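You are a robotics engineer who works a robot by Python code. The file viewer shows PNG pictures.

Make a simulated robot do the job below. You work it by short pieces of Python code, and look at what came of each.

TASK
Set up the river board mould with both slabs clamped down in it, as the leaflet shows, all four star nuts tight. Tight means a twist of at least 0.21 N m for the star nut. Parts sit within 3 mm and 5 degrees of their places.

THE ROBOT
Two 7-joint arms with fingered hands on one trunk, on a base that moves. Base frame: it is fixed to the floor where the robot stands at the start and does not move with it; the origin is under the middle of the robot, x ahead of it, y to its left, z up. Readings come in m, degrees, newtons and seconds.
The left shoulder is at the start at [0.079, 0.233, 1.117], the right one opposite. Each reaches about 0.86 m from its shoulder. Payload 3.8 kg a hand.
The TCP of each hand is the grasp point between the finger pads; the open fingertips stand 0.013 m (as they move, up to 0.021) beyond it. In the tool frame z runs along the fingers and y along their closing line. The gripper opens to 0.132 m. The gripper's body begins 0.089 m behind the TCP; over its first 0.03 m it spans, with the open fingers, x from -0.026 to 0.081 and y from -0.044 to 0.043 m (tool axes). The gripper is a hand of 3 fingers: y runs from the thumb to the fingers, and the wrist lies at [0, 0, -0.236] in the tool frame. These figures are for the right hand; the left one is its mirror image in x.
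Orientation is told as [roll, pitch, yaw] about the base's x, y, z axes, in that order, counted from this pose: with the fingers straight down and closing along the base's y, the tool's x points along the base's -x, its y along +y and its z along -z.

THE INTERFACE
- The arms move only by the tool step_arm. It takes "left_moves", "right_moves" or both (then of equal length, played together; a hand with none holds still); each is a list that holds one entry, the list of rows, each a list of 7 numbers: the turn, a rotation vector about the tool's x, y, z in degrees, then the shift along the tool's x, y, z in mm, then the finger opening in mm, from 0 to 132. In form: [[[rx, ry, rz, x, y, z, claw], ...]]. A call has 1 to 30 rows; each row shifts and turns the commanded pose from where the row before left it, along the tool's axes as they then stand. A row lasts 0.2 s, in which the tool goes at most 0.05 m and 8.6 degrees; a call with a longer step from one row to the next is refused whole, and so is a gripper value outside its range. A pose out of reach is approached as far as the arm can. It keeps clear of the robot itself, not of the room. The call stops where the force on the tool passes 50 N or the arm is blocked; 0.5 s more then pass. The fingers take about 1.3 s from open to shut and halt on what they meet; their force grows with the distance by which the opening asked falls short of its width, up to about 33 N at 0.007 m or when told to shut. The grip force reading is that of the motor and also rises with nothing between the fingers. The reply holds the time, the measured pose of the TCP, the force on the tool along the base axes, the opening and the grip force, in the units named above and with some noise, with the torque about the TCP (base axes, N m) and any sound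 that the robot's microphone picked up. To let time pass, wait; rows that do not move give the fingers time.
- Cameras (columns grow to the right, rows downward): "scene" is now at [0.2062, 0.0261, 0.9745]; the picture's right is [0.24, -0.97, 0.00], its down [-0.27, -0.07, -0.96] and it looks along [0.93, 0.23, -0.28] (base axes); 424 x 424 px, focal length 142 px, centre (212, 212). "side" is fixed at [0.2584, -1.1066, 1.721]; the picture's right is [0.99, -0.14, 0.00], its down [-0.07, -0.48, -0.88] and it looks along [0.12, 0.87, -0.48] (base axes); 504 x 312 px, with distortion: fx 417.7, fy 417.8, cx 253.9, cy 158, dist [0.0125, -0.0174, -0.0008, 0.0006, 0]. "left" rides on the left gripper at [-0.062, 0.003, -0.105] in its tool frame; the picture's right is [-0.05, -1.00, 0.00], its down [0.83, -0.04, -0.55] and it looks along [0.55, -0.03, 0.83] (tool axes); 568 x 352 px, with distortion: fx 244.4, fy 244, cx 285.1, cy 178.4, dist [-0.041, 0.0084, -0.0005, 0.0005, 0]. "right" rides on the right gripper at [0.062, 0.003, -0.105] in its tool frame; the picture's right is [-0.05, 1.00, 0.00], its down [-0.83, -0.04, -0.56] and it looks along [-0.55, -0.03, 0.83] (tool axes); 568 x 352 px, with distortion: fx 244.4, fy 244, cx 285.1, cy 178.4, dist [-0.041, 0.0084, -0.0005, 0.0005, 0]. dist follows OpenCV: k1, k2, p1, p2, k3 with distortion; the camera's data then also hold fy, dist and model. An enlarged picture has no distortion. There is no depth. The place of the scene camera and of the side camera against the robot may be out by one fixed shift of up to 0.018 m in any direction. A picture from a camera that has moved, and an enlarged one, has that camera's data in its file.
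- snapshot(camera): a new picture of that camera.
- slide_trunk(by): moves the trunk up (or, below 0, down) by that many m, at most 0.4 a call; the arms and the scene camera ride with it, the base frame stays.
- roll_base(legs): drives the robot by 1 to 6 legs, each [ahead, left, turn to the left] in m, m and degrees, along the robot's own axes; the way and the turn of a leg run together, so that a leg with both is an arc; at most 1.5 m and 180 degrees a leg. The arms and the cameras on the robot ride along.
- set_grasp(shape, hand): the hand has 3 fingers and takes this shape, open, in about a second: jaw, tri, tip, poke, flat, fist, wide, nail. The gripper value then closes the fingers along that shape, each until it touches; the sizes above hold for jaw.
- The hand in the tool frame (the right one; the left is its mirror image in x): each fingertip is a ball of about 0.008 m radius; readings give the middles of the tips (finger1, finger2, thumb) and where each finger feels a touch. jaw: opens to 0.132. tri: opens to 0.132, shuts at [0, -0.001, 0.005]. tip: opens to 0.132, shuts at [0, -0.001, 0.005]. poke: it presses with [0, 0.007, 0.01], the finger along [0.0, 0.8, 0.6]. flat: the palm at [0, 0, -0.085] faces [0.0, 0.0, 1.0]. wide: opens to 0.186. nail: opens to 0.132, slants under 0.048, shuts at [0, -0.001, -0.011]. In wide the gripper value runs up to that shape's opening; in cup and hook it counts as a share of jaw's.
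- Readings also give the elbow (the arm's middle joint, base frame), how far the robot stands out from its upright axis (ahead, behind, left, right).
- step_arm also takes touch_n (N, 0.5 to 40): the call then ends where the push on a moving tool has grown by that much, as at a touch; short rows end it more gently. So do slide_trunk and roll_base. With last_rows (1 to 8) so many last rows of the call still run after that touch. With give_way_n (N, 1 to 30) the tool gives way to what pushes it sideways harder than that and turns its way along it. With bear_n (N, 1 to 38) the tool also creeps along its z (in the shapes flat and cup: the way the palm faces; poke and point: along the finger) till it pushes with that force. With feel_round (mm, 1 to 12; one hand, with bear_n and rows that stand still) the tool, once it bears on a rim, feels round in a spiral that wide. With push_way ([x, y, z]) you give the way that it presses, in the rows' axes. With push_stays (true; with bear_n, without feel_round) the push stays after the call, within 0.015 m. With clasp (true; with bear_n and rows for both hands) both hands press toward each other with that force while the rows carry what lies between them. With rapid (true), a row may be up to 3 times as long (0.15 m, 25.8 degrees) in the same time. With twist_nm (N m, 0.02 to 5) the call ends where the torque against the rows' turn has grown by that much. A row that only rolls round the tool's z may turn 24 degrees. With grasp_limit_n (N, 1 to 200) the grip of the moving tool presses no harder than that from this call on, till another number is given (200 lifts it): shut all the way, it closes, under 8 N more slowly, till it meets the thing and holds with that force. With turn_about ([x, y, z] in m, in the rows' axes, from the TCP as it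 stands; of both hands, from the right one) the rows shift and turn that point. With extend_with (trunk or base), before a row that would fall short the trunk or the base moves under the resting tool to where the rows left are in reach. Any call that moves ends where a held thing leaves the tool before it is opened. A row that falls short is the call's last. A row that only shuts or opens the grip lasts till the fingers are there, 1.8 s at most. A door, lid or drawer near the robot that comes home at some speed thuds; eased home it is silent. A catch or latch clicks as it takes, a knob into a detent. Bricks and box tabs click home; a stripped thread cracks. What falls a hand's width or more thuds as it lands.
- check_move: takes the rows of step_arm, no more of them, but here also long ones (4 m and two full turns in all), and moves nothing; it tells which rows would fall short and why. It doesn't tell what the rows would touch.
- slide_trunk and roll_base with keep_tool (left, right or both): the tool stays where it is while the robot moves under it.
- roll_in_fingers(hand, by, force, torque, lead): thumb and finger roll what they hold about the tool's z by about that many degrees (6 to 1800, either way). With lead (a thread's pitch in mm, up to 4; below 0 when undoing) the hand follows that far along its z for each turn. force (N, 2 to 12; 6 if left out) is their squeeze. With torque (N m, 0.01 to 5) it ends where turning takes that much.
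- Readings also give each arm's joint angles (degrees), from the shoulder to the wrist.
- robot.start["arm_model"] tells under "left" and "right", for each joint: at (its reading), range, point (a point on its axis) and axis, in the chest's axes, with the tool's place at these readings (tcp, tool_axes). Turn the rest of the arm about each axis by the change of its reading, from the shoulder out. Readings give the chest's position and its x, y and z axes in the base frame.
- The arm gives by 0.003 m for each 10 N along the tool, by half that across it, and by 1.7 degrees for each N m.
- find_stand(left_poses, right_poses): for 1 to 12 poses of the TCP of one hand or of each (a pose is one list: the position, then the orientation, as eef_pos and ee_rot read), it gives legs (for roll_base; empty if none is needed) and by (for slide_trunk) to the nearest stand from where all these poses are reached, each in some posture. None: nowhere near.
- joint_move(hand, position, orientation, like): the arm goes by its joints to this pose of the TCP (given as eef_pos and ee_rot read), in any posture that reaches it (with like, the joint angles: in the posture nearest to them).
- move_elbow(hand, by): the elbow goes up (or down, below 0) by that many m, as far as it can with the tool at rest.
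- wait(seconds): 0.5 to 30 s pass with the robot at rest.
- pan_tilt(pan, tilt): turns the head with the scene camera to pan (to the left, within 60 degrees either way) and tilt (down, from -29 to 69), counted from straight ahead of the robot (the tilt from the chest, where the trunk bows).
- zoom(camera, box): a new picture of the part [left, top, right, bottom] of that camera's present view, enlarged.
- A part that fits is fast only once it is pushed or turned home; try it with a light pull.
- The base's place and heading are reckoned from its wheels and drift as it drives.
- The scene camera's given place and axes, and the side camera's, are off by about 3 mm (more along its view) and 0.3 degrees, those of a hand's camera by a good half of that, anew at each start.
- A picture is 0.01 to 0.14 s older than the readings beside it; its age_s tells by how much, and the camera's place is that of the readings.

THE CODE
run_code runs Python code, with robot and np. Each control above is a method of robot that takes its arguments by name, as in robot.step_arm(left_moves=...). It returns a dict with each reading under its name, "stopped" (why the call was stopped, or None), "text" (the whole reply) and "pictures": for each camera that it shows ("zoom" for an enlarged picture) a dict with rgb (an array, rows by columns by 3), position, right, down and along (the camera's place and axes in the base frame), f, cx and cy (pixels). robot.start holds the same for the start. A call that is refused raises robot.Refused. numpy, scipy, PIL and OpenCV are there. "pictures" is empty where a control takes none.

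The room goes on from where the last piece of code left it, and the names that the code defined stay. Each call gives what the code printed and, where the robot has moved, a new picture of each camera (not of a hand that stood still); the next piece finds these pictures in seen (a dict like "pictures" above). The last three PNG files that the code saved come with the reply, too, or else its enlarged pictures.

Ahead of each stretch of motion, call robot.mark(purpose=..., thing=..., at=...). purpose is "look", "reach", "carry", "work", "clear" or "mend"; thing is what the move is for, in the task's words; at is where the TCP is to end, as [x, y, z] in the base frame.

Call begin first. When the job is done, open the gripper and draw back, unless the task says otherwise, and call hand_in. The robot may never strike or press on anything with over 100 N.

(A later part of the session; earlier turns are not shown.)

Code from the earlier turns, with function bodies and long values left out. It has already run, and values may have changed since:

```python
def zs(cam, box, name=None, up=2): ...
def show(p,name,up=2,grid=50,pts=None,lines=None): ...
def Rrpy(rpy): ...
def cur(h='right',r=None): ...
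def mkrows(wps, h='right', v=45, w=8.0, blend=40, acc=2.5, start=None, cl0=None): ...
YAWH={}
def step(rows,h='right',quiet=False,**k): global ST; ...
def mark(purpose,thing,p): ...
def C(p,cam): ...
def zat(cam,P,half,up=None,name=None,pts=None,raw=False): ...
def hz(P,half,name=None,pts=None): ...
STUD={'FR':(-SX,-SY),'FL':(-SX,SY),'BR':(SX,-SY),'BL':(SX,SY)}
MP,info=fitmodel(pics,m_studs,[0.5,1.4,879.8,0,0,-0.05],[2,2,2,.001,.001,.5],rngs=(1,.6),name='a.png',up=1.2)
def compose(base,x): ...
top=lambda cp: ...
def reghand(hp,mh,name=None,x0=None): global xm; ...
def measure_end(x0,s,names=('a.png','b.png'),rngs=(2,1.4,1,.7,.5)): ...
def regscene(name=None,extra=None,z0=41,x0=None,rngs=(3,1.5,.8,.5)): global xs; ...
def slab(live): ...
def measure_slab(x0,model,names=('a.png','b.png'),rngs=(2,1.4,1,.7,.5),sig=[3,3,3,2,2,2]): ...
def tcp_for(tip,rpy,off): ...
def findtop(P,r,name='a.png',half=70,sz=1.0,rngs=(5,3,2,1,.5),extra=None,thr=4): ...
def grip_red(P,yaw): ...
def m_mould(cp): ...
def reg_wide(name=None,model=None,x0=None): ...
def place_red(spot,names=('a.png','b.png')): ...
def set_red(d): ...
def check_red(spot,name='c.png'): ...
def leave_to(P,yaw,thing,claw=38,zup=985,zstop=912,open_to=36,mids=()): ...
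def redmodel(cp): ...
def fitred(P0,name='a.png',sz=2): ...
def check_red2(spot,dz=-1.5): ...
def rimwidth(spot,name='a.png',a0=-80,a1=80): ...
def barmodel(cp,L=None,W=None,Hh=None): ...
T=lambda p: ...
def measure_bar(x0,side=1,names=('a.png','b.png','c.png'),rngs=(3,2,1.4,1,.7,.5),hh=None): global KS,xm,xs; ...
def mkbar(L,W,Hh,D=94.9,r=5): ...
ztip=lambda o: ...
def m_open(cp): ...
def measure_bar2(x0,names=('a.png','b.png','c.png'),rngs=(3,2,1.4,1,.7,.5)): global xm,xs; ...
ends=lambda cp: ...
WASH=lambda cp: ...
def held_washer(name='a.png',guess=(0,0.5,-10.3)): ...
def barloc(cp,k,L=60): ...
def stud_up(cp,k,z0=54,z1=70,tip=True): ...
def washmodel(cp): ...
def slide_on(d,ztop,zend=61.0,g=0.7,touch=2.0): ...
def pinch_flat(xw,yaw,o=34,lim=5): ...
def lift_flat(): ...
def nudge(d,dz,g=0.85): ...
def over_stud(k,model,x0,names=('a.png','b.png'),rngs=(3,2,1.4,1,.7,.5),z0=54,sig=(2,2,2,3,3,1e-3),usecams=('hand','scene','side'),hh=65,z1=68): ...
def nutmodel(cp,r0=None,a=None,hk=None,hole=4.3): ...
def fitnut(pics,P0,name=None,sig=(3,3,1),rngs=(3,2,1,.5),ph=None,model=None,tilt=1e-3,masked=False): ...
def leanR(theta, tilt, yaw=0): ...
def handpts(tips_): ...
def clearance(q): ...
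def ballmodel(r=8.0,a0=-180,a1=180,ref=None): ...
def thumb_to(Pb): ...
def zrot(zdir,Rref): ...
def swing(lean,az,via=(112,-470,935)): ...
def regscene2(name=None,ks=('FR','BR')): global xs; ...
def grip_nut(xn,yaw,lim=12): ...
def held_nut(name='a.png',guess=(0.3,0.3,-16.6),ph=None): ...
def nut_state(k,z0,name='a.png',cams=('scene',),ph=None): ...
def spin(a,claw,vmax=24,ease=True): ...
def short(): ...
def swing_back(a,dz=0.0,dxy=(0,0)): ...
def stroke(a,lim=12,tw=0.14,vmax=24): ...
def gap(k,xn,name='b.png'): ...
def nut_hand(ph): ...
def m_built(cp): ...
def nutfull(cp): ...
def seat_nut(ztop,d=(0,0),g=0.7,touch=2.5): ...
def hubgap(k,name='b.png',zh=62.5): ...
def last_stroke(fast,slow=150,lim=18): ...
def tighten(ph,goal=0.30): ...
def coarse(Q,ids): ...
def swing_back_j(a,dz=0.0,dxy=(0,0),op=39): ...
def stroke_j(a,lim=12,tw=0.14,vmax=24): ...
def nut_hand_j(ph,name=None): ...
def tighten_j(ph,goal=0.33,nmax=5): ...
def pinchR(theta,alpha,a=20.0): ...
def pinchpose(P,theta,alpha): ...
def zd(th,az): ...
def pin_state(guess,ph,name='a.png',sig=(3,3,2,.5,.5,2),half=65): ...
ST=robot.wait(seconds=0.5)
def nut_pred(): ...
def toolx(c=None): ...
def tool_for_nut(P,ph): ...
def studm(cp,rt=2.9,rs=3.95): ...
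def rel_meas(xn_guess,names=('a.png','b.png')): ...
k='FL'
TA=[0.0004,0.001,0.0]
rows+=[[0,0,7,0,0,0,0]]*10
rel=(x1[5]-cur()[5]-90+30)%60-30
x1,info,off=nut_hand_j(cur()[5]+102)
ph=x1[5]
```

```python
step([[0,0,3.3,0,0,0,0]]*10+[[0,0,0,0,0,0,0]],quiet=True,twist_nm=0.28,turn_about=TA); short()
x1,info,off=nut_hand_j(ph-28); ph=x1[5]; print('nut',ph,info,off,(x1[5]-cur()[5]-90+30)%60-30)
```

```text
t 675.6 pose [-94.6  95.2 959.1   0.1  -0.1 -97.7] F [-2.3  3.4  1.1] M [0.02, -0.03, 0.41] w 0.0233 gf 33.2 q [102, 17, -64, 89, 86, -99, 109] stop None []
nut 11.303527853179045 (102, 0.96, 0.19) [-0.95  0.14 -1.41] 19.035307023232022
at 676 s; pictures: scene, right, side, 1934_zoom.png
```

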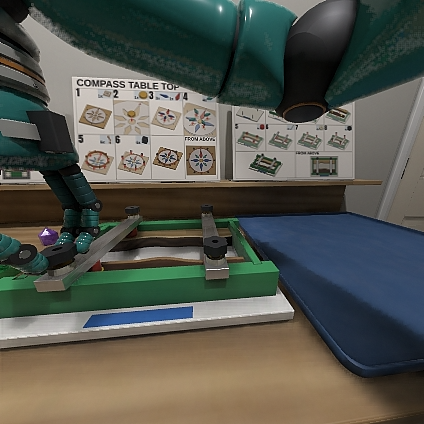

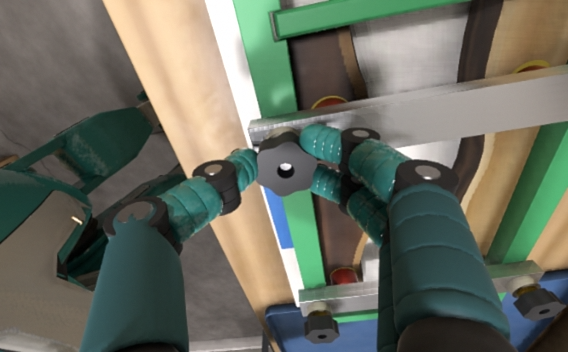

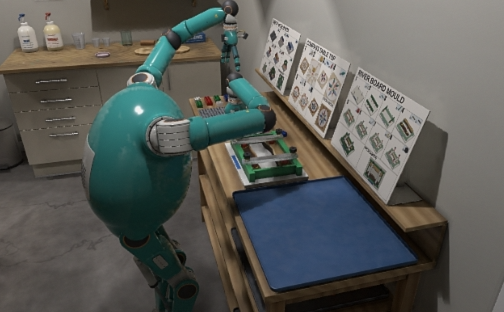

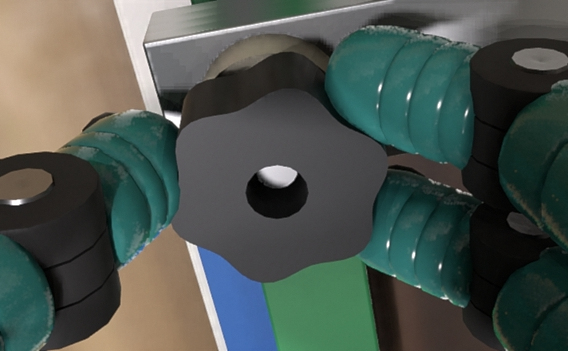

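```python
xBL=nut_state('BL',80.0,name='b.png'); xFR=nut_state('FR',80.0,name='c.png')
mark("clear","star nut",cur()[:3]+[0,0,30])
step([[0,0,0,0,0,0,48]],quiet=True); short()
c=cur(); YAWH['right']=c[5]
def near(a,ref): return a+60*round((ref-a)/60)
Y1=near(xBL[5]-90,c[5]+10); Pn=compose(MP,np.array([*STUD['BL'],80,0,0,0]))[:3]+[0.5,1.5,0.5]; print(Y1)
mark("reach","star nut",Pn-[0,0,2])
wps=[[c[0],c[1],c[2]+38,0,0,c[5],50],[Pn[0],Pn[1],Pn[2]+38,0,0,Y1,50],[Pn[0],Pn[1],Pn[2]+20,0,0,Y1,50]]
rows,Q=mkrows(wps,v=32,w=7,blend=[16,14]); t_=robot.check_move(right_moves=[rows])['text']; print(len(rows),t_[:100],min(clearance(q[:6])[0] for q in Q))
if t_.startswith('every'):
    step(rows); YAWH['right']=Y1
    xn,info=fitnut([hz(Pn,80)],Pn,ph=Y1+90,sig=(4,4,1.5),rngs=(5,3,2,1,.5),masked=True,name='a.png'); print(xn.round(2),info)
```

```text
BL nut [95.17 89.88 79.91  0.    0.   63.75] (151, 0.92, 0.22)
FR nut [-94.49 -89.57  80.02   0.     0.    55.22] (161, 0.94, 0.18)
t 676.8 pose [-93.8  93.7 959.9   0.2  -0.1 -98.5] F [-0.1  0.1 -0.5] M [-0.01, -0.02, -0.01] w 0.0479 gf 0.0 q [102, 18, -64, 89, 86, -99, 110] stop None []
-86.25121890198157
10 every row is in reach
right fingertips at the last pose, as now bent (base frame): [[0.614, 0.546, 0 50.9
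t 679.3 pose [ 95.3  94.2 981.2  -0.1   0.  -86.2] F [-0.6  0.6 -0.7] M [0.01, -0.02, 0.03] w 0.0499 gf 0.1 q [110.   7. -63.  31.  83. -97.  52.] elb [ -94. -136. 1186.] stop None ["right joints allow a turn about the tool's z of: [120.0, -220.0]"] []
[ 95.03  93.65 961.29  -0.     0.     3.43] (124, 0.97, 0.17)
at 679 s; pictures: scene, right, side, b.png, c.png, a.png
```

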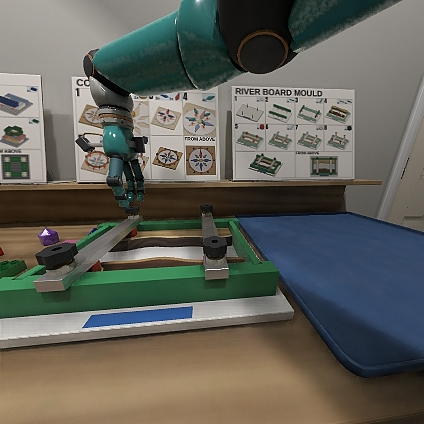

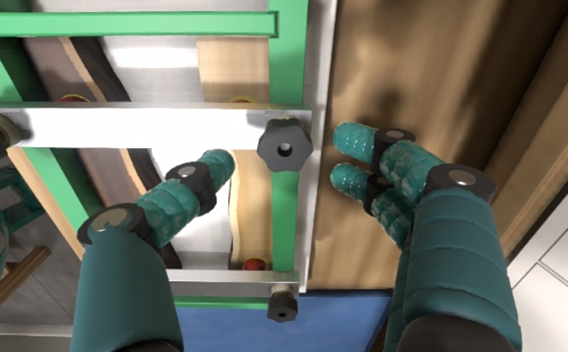

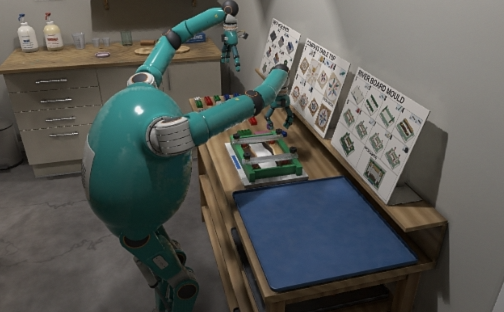

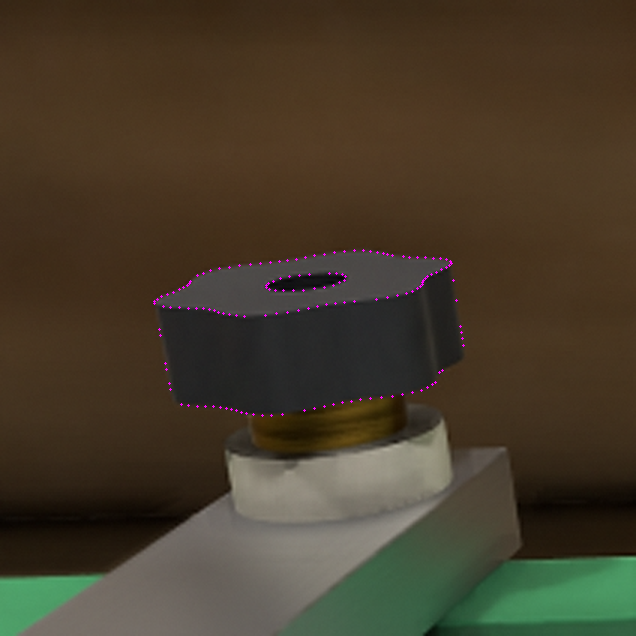

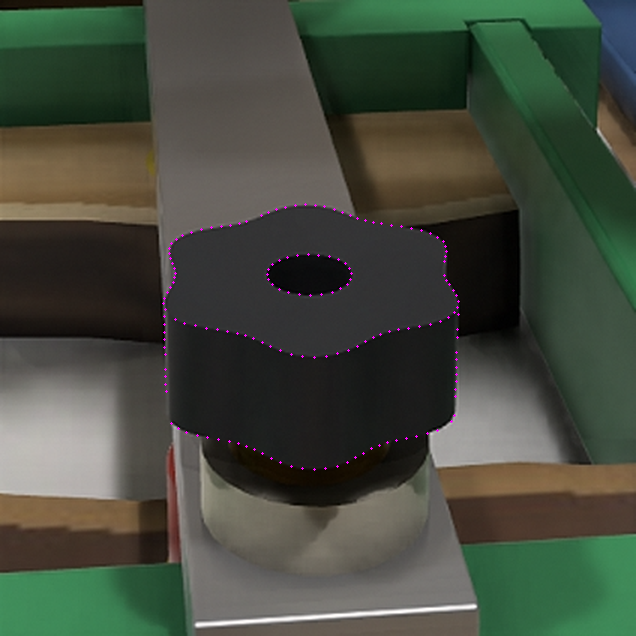

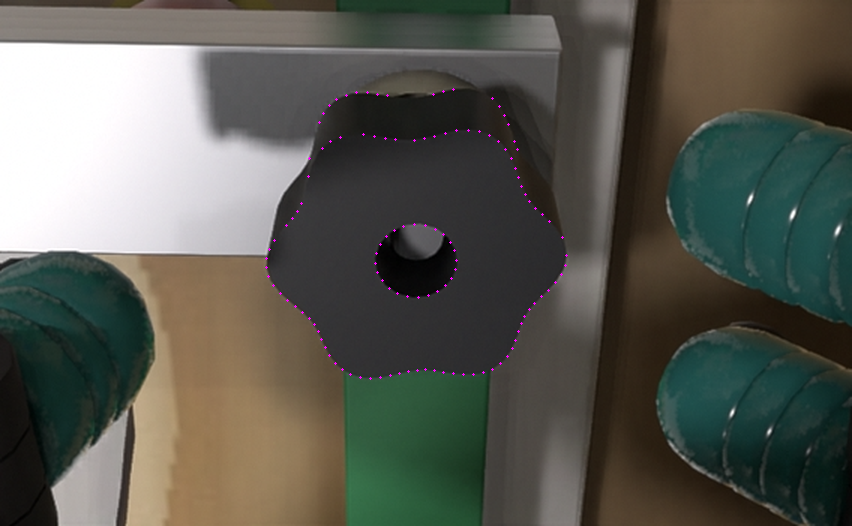

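```python
def check_twist(xn,Y1,ang=17.5):
    t=xn[:3]-Rrpy([0,0,Y1])@np.array([0.3,0.9,-1.2])
    rows,_=mkrows([[*t,0,0,Y1,42]],v=7,acc=1.3); step(rows,quiet=True)
    mark("work","star nut",t)
    step([[0,0,0,0,0,0,0]],quiet=True,grasp_limit_n=200); short()
    x0_,info,off=nut_hand_j(Y1+90); print('nut before',x0_[5].round(1),off,info)
    step([[0,0,ang/7,0,0,0,0]]*7+[[0,0,0,0,0,0,0]],quiet=True,twist_nm=0.42,turn_about=TA); short()
    x1_,info,off=nut_hand_j(x0_[5]-1,'a.png'); print('nut after',x1_[5].round(1),off,info); return x1_[5]
ph=check_twist(xn,Y1)
```

```text
t 681.8 pose [ 94.1  92.5 958.4  -0.1   0.  -86.1] F [-1.8 -1.6 -0.3] M [0.01, -0.06, 0.06] w 0.0227 gf 33.5 q [108, 8, -63, 34, 82, -95, 54] stop None []
nut before 3.3 [ 0.55  1.12 -2.16] (112, 0.95, 0.21)
t 683.9 pose [  94.1   95.4  958.4    0.2    0.3 -102.9] F [0.6 3.2 0.1] M [0.0, -0.05, 0.37] w 0.0231 gf 33.0 q [108, 8, -64, 34, 82, -94, 71] stop None []
nut after 2.4 [-0.13  1.25 -2.35] (105, 0.97, 0.17)
at 684 s; pictures: scene, right, side, a.png
```

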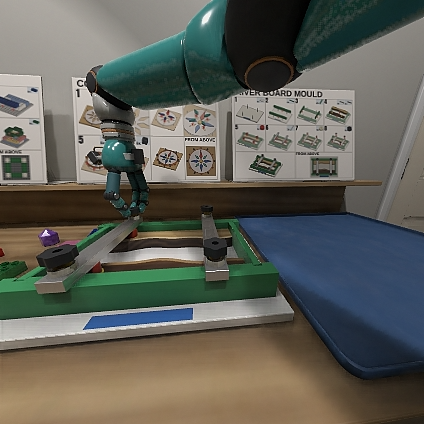

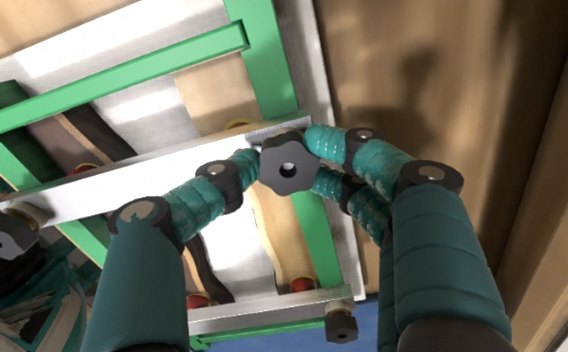

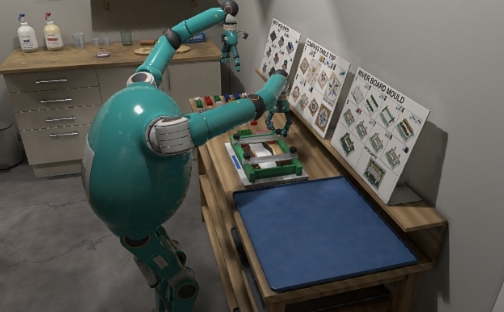

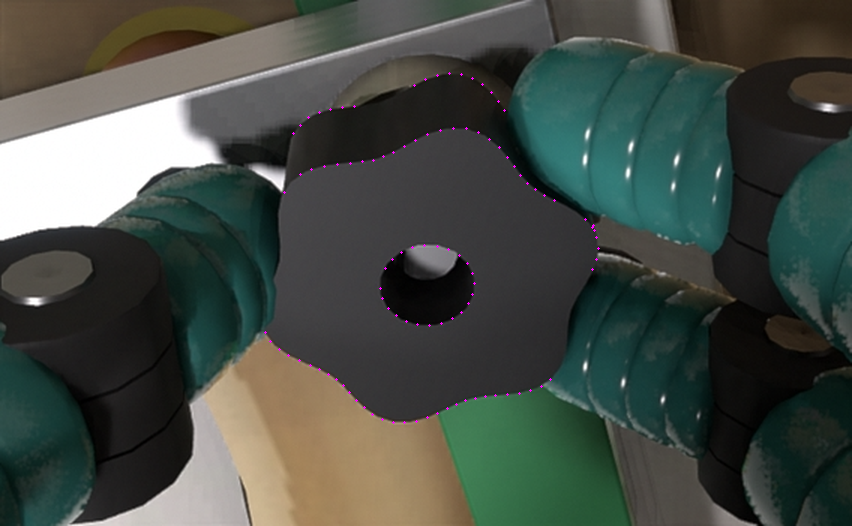

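```python
mark("clear","star nut",cur()[:3]+[0,0,30])
step([[0,0,0,0,0,0,48]],quiet=True); short()
c=cur(); YAWH['right']=c[5]
Y1=near(xFR[5]-90,c[5]+30); Pn=compose(MP,np.array([*STUD['FR'],80,0,0,0]))[:3]+[0.5,1.5,0.5]; print(Y1)
mark("reach","star nut",Pn-[0,0,2])
wps=[[c[0],c[1],c[2]+38,0,0,c[5],50],[Pn[0],Pn[1],Pn[2]+38,0,0,Y1,50],[Pn[0],Pn[1],Pn[2]+21,0,0,Y1,50]]
rows,Q=mkrows(wps,v=36,w=7,blend=[16,14]); t_=robot.check_move(right_moves=[rows])['text']; print(len(rows),t_[:100],min(clearance(q[:6])[0] for q in Q))
if t_.startswith('every'):
    step(rows); YAWH['right']=Y1
    xn,info=fitnut([hz(Pn,80)],Pn,ph=Y1+90,sig=(4,4,1.5),rngs=(5,3,2,1,.5),masked=True,name='a.png'); print(xn.round(2),info)
```

```text
t 685.2 pose [  94.5   93.2  957.7    0.2    0.1 -103.5] F [-0.6 -0.5 -0.1] M [0.04, 0.02, 0.0] w 0.0479 gf 0.1 q [108, 8, -64, 34, 82, -94, 71] stop None []
-94.78392607532112
11 every row is in reach
right fingertips at the last pose, as now bent (base frame): [[0.453, 0.336, 0 51.4
t 687.8 pose [-93.8 -87.  983.   -0.1  -0.1 -94.8] F [ 0.1 -0.2 -0.5] M [0.01, 0.01, -0.02] w 0.05 gf 0.0 q [ 94.  49. -60. 121.  95. -99. 107.] elb [ -60. -381. 1173.] stop None ["right joints allow a turn about the tool's z of: [60.0, -280.0]"] []
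[-94.66 -86.54 960.8   -0.    -0.    -4.72] (125, 0.98, 0.16)
at 688 s; pictures: scene, right, side, a.png
```

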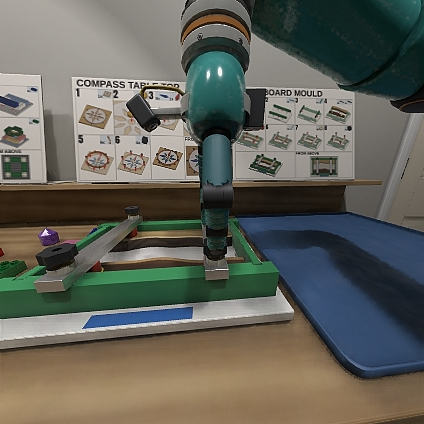

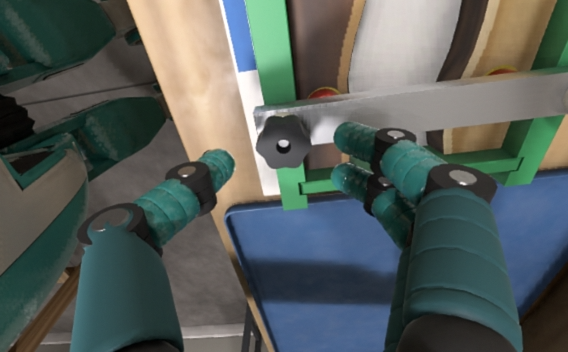

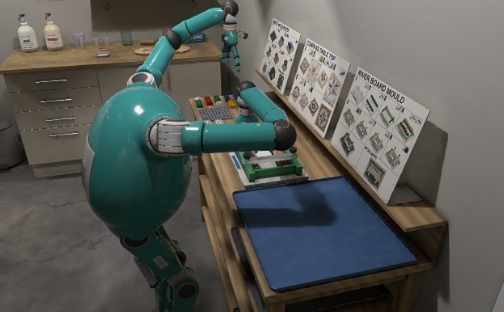

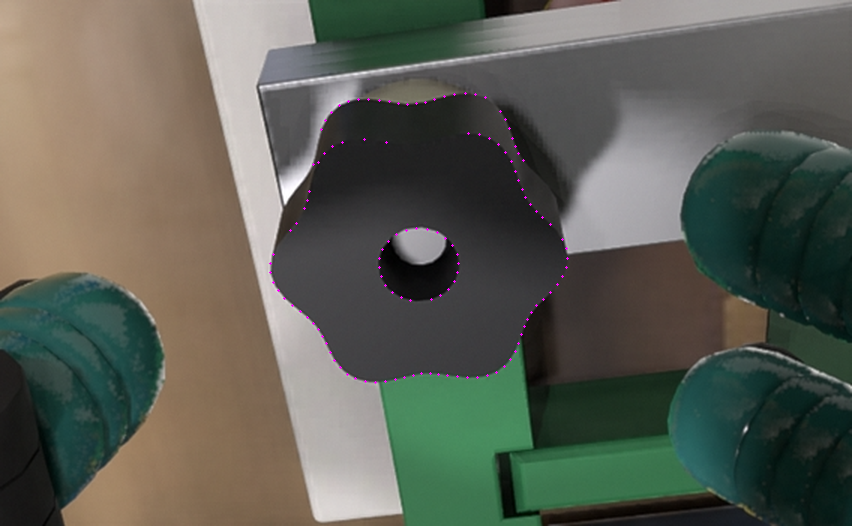

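```python
ph=check_twist(xn,Y1)
```

```text
t 690.4 pose [-96.5 -87.9 959.7  -0.2  -0.1 -94.8] F [-1.8  0.7 -0.4] M [-0.01, -0.01, 0.02] w 0.0232 gf 24.8 q [92, 48, -62, 122, 92, -97, 107] stop None []
nut before -4.6 [ 0.61  0.11 -1.16] (110, 0.9, 0.2)
t 693.0 pose [ -95.8  -85.1  958.9   -0.1    0.3 -111.6] F [0.7 2.2 0.3] M [0.02, -0.06, 0.31] w 0.0222 gf 33.2 q [93, 49, -63, 122, 92, -96, 124] stop None []
nut after -6.7 [-0.45  1.4  -1.9 ] (101, 0.92, 0.23)
at 693 s; pictures: scene, right, side, a.png
```

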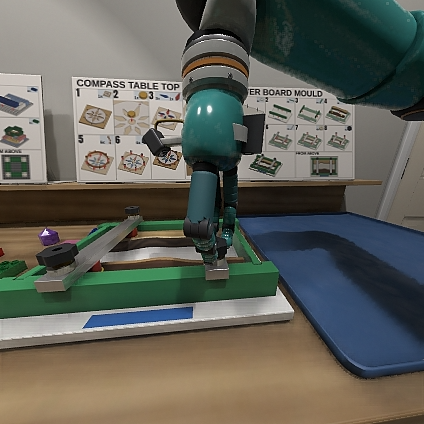

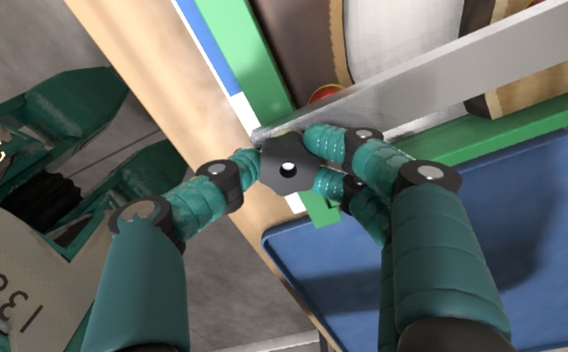

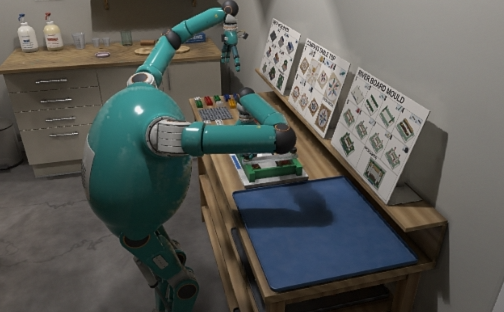

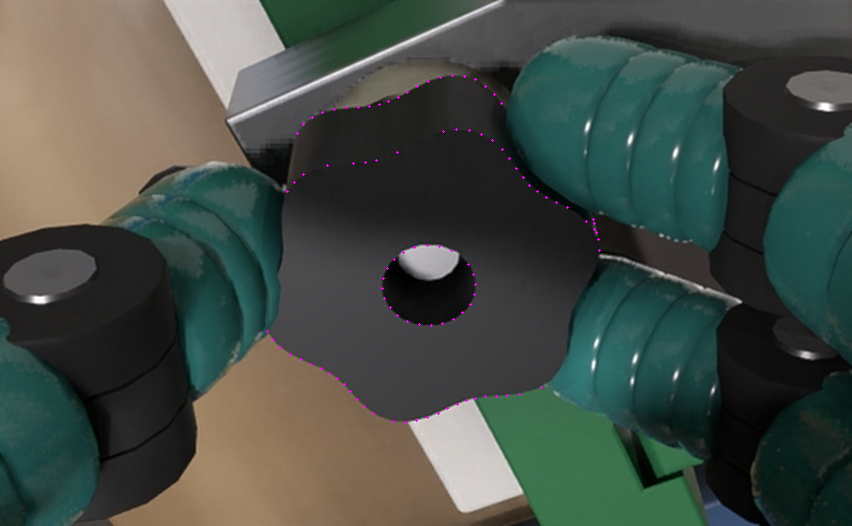

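```python
step([[0,0,2.2,0,0,0,0]]*4+[[0,0,0,0,0,0,0]],quiet=True,twist_nm=0.2,turn_about=TA); short()
x1,info,off=nut_hand_j(ph-5); print('nut',x1[5].round(1),info,off)
```

```text
t 694.1 pose [ -95.4  -84.7  959.     0.     0.2 -120.1] F [ 0.9  3.4 -0.5] M [0.05, -0.04, 0.38] w 0.0221 gf 32.5 q [93, 49, -63, 122, 92, -96, 133] stop None []
nut -13.3 (109, 0.97, 0.2) [-0.71  1.37 -1.6 ]
at 694 s; pictures: scene, right, side, 1969_zoom.png
```

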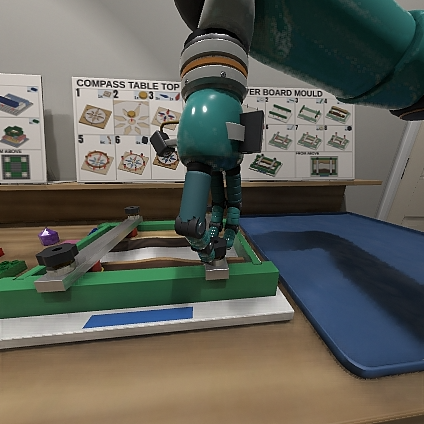

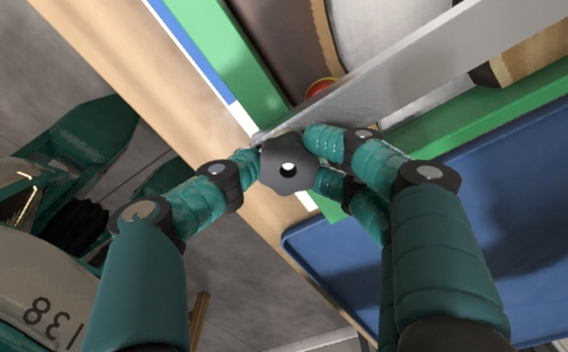

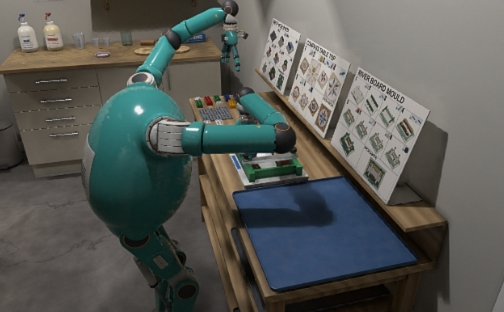

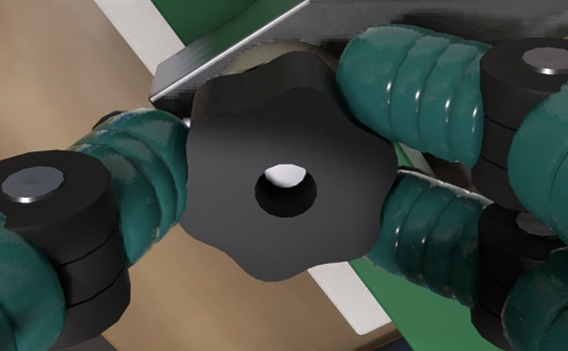

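```python
tE=[-100,-150,1120]
mark("clear","star nut",tE)
step([[0,0,0,0,0,0,48]],quiet=True); short()
c=cur(); YAWH['right']=c[5]
wps=[[c[0],c[1],c[2]+45,0,0,c[5],52],[*tE,0,0,-60,132]]
rows,Q=mkrows(wps,v=30,w=8,blend=[18]); t_=robot.check_move(right_moves=[rows])['text']; print(len(rows),t_[:100])
if t_.startswith('every'):
    step(rows); YAWH['right']=-60
Pm=compose(MP,np.array([0,0,40,0,0,0]))[:3]
q=zs('scene',[0,150,300,450-26]); show(C(q,'scene'),'a.png',2.2)
q=zs('scene',[225,75,365,190]); show(C(q,'scene'),'b.png',2.5)
q=zat('side',Pm,55,name='c.png')
```

```text
t 695.3 pose [ -94.9  -85.8  959.1    0.2    0.2 -121.1] F [ 0.2 -0.1 -1.5] M [-0.01, -0.01, -0.03] w 0.0482 gf 0.0 q [93, 49, -63, 122, 92, -96, 134] stop None []
12 every row is in reach
right fingertips at the last pose, as now bent (base frame): [[0.443, 0.288, 1
t 698.2 pose [-100.2 -151.4 1119.1   -0.1    0.3  -60.1] F [0.7 1.  1.3] M [-0.02, -0.01, -0.01] w 0.132 gf 0.0 q [ 111.   65.  -56.  120.  118. -104.   66.] elb [ -99. -438. 1270.] stop None ["right joints allow a turn about the tool's z of: [110.0, -240.0]"] []
at 698 s; pictures: scene, right, side, a.png, b.png, c.png
```

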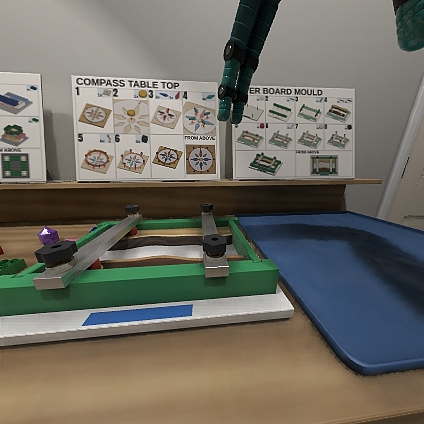

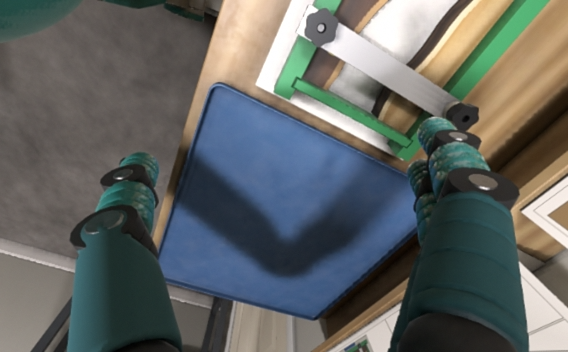

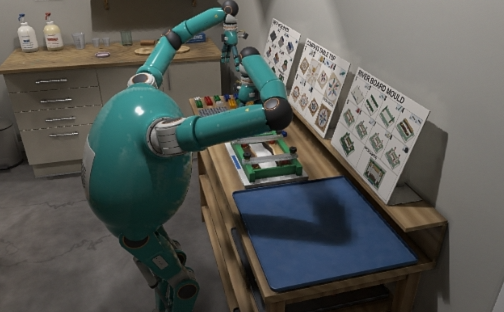

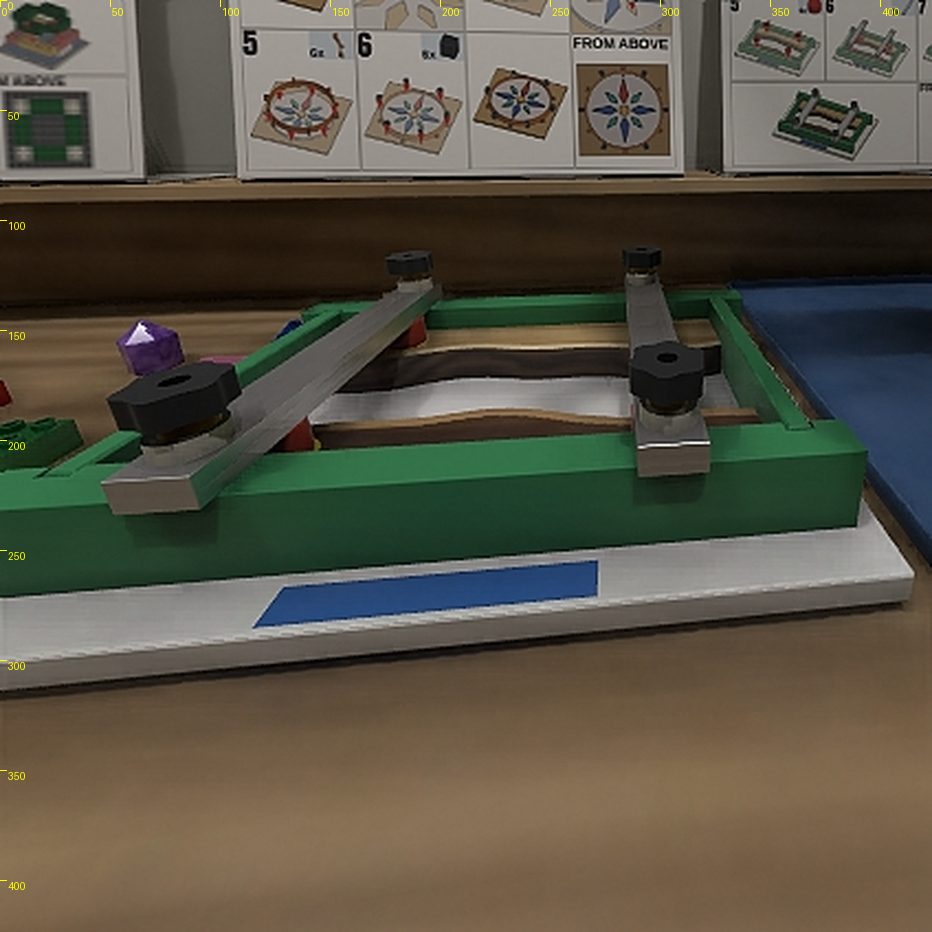

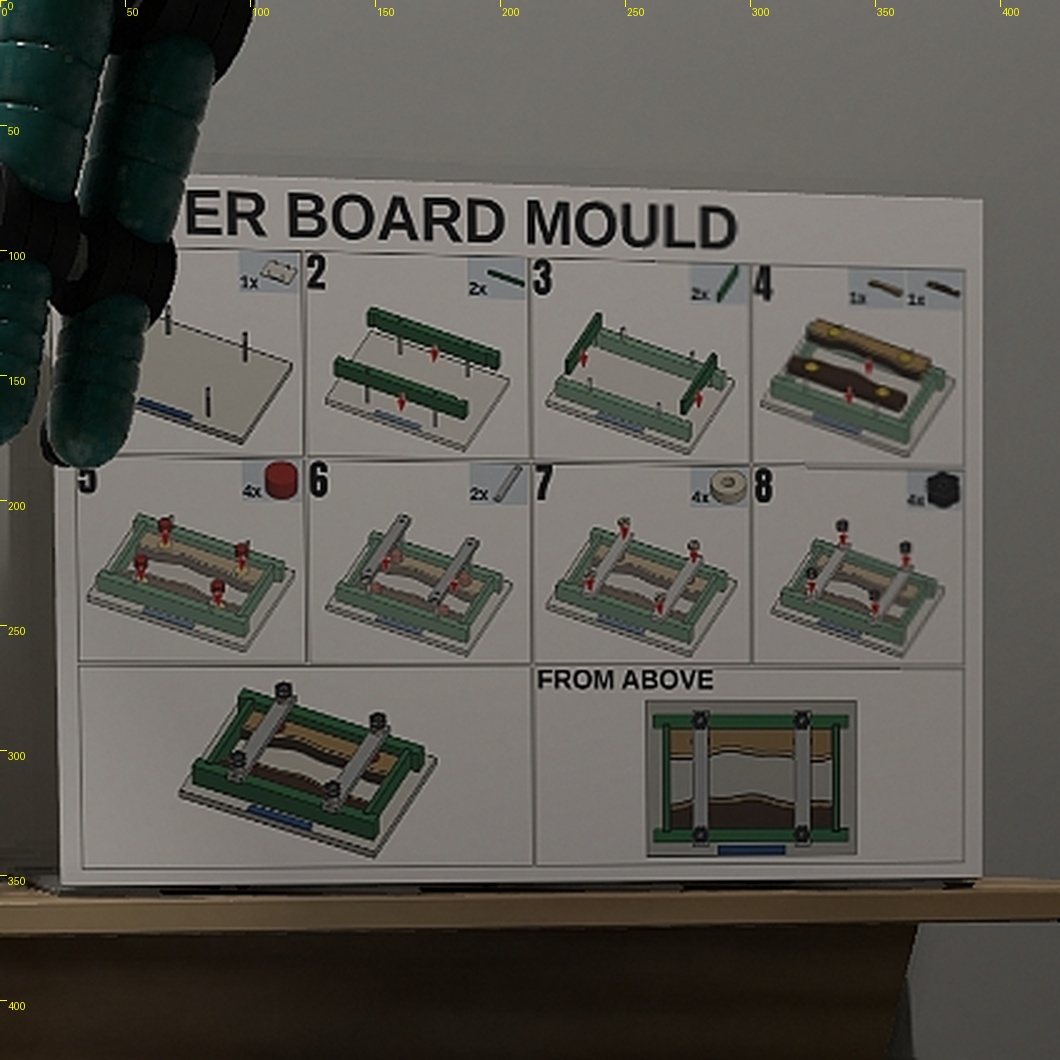

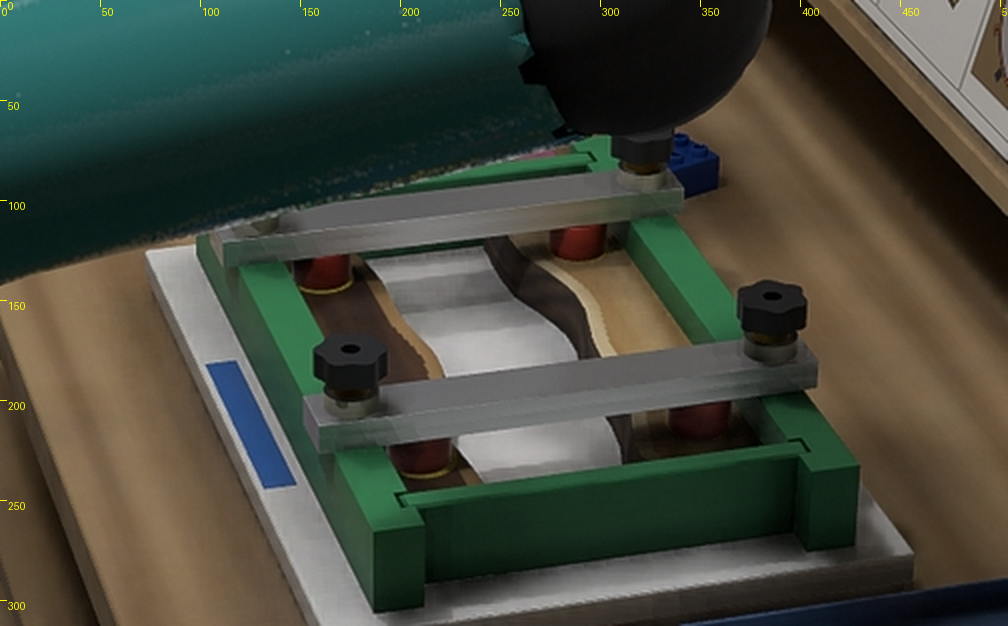

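```python
try:
    regscene2()
except Exception as e: print('reg',e)
for k in ('FR','FL','BR','BL'): nut_state(k,80.0,name=None)
q=zs('side',[180,90,460,290]); show(C(q,'side'),'a.png',2.2)
```

```text
scene [-0.65  0.67  1.2   0.03  0.04  0.  ] (286, 0.78, 0.3)
FR nut [-94.2  -89.7   79.74  -0.     0.   -11.96] (163, 0.96, 0.21)
FL nut [-93.94  90.05  79.5   -0.     0.    12.29] (161, 0.93, 0.21)
BR nut [ 95.15 -89.79  79.73  -0.     0.    20.8 ] (144, 0.94, 0.23)
BL nut [95.25 89.71 79.57  0.    0.   63.38] (153, 0.93, 0.25)
at 698 s; pictures: a.png
```

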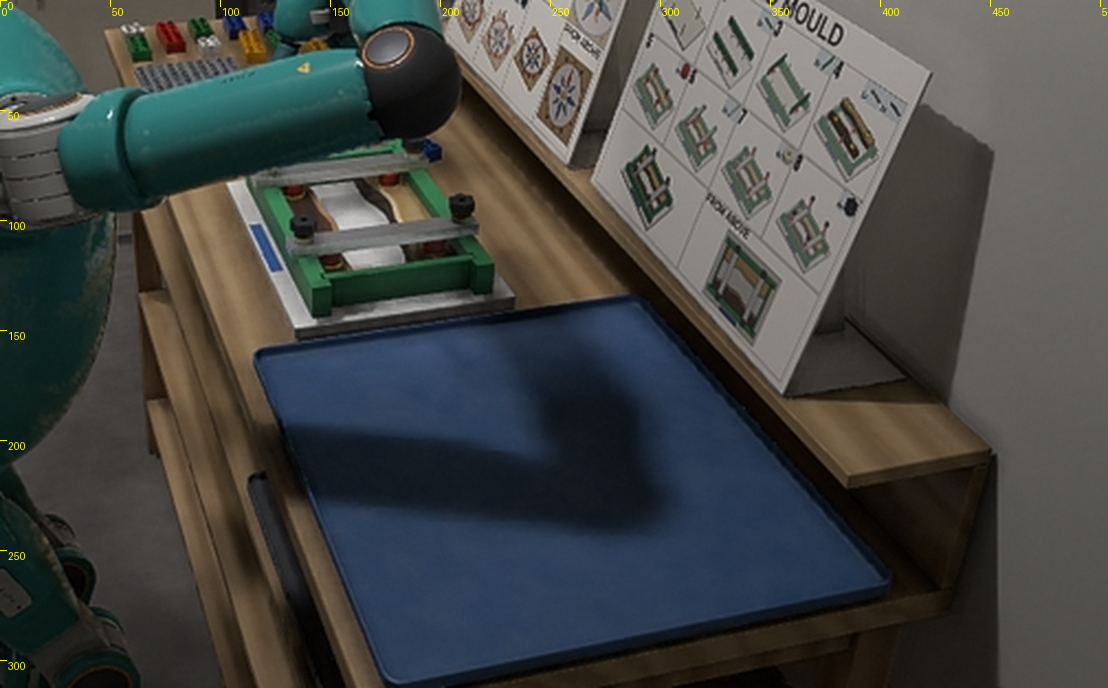

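Request:
hand_in()

```text
Handed in.
```

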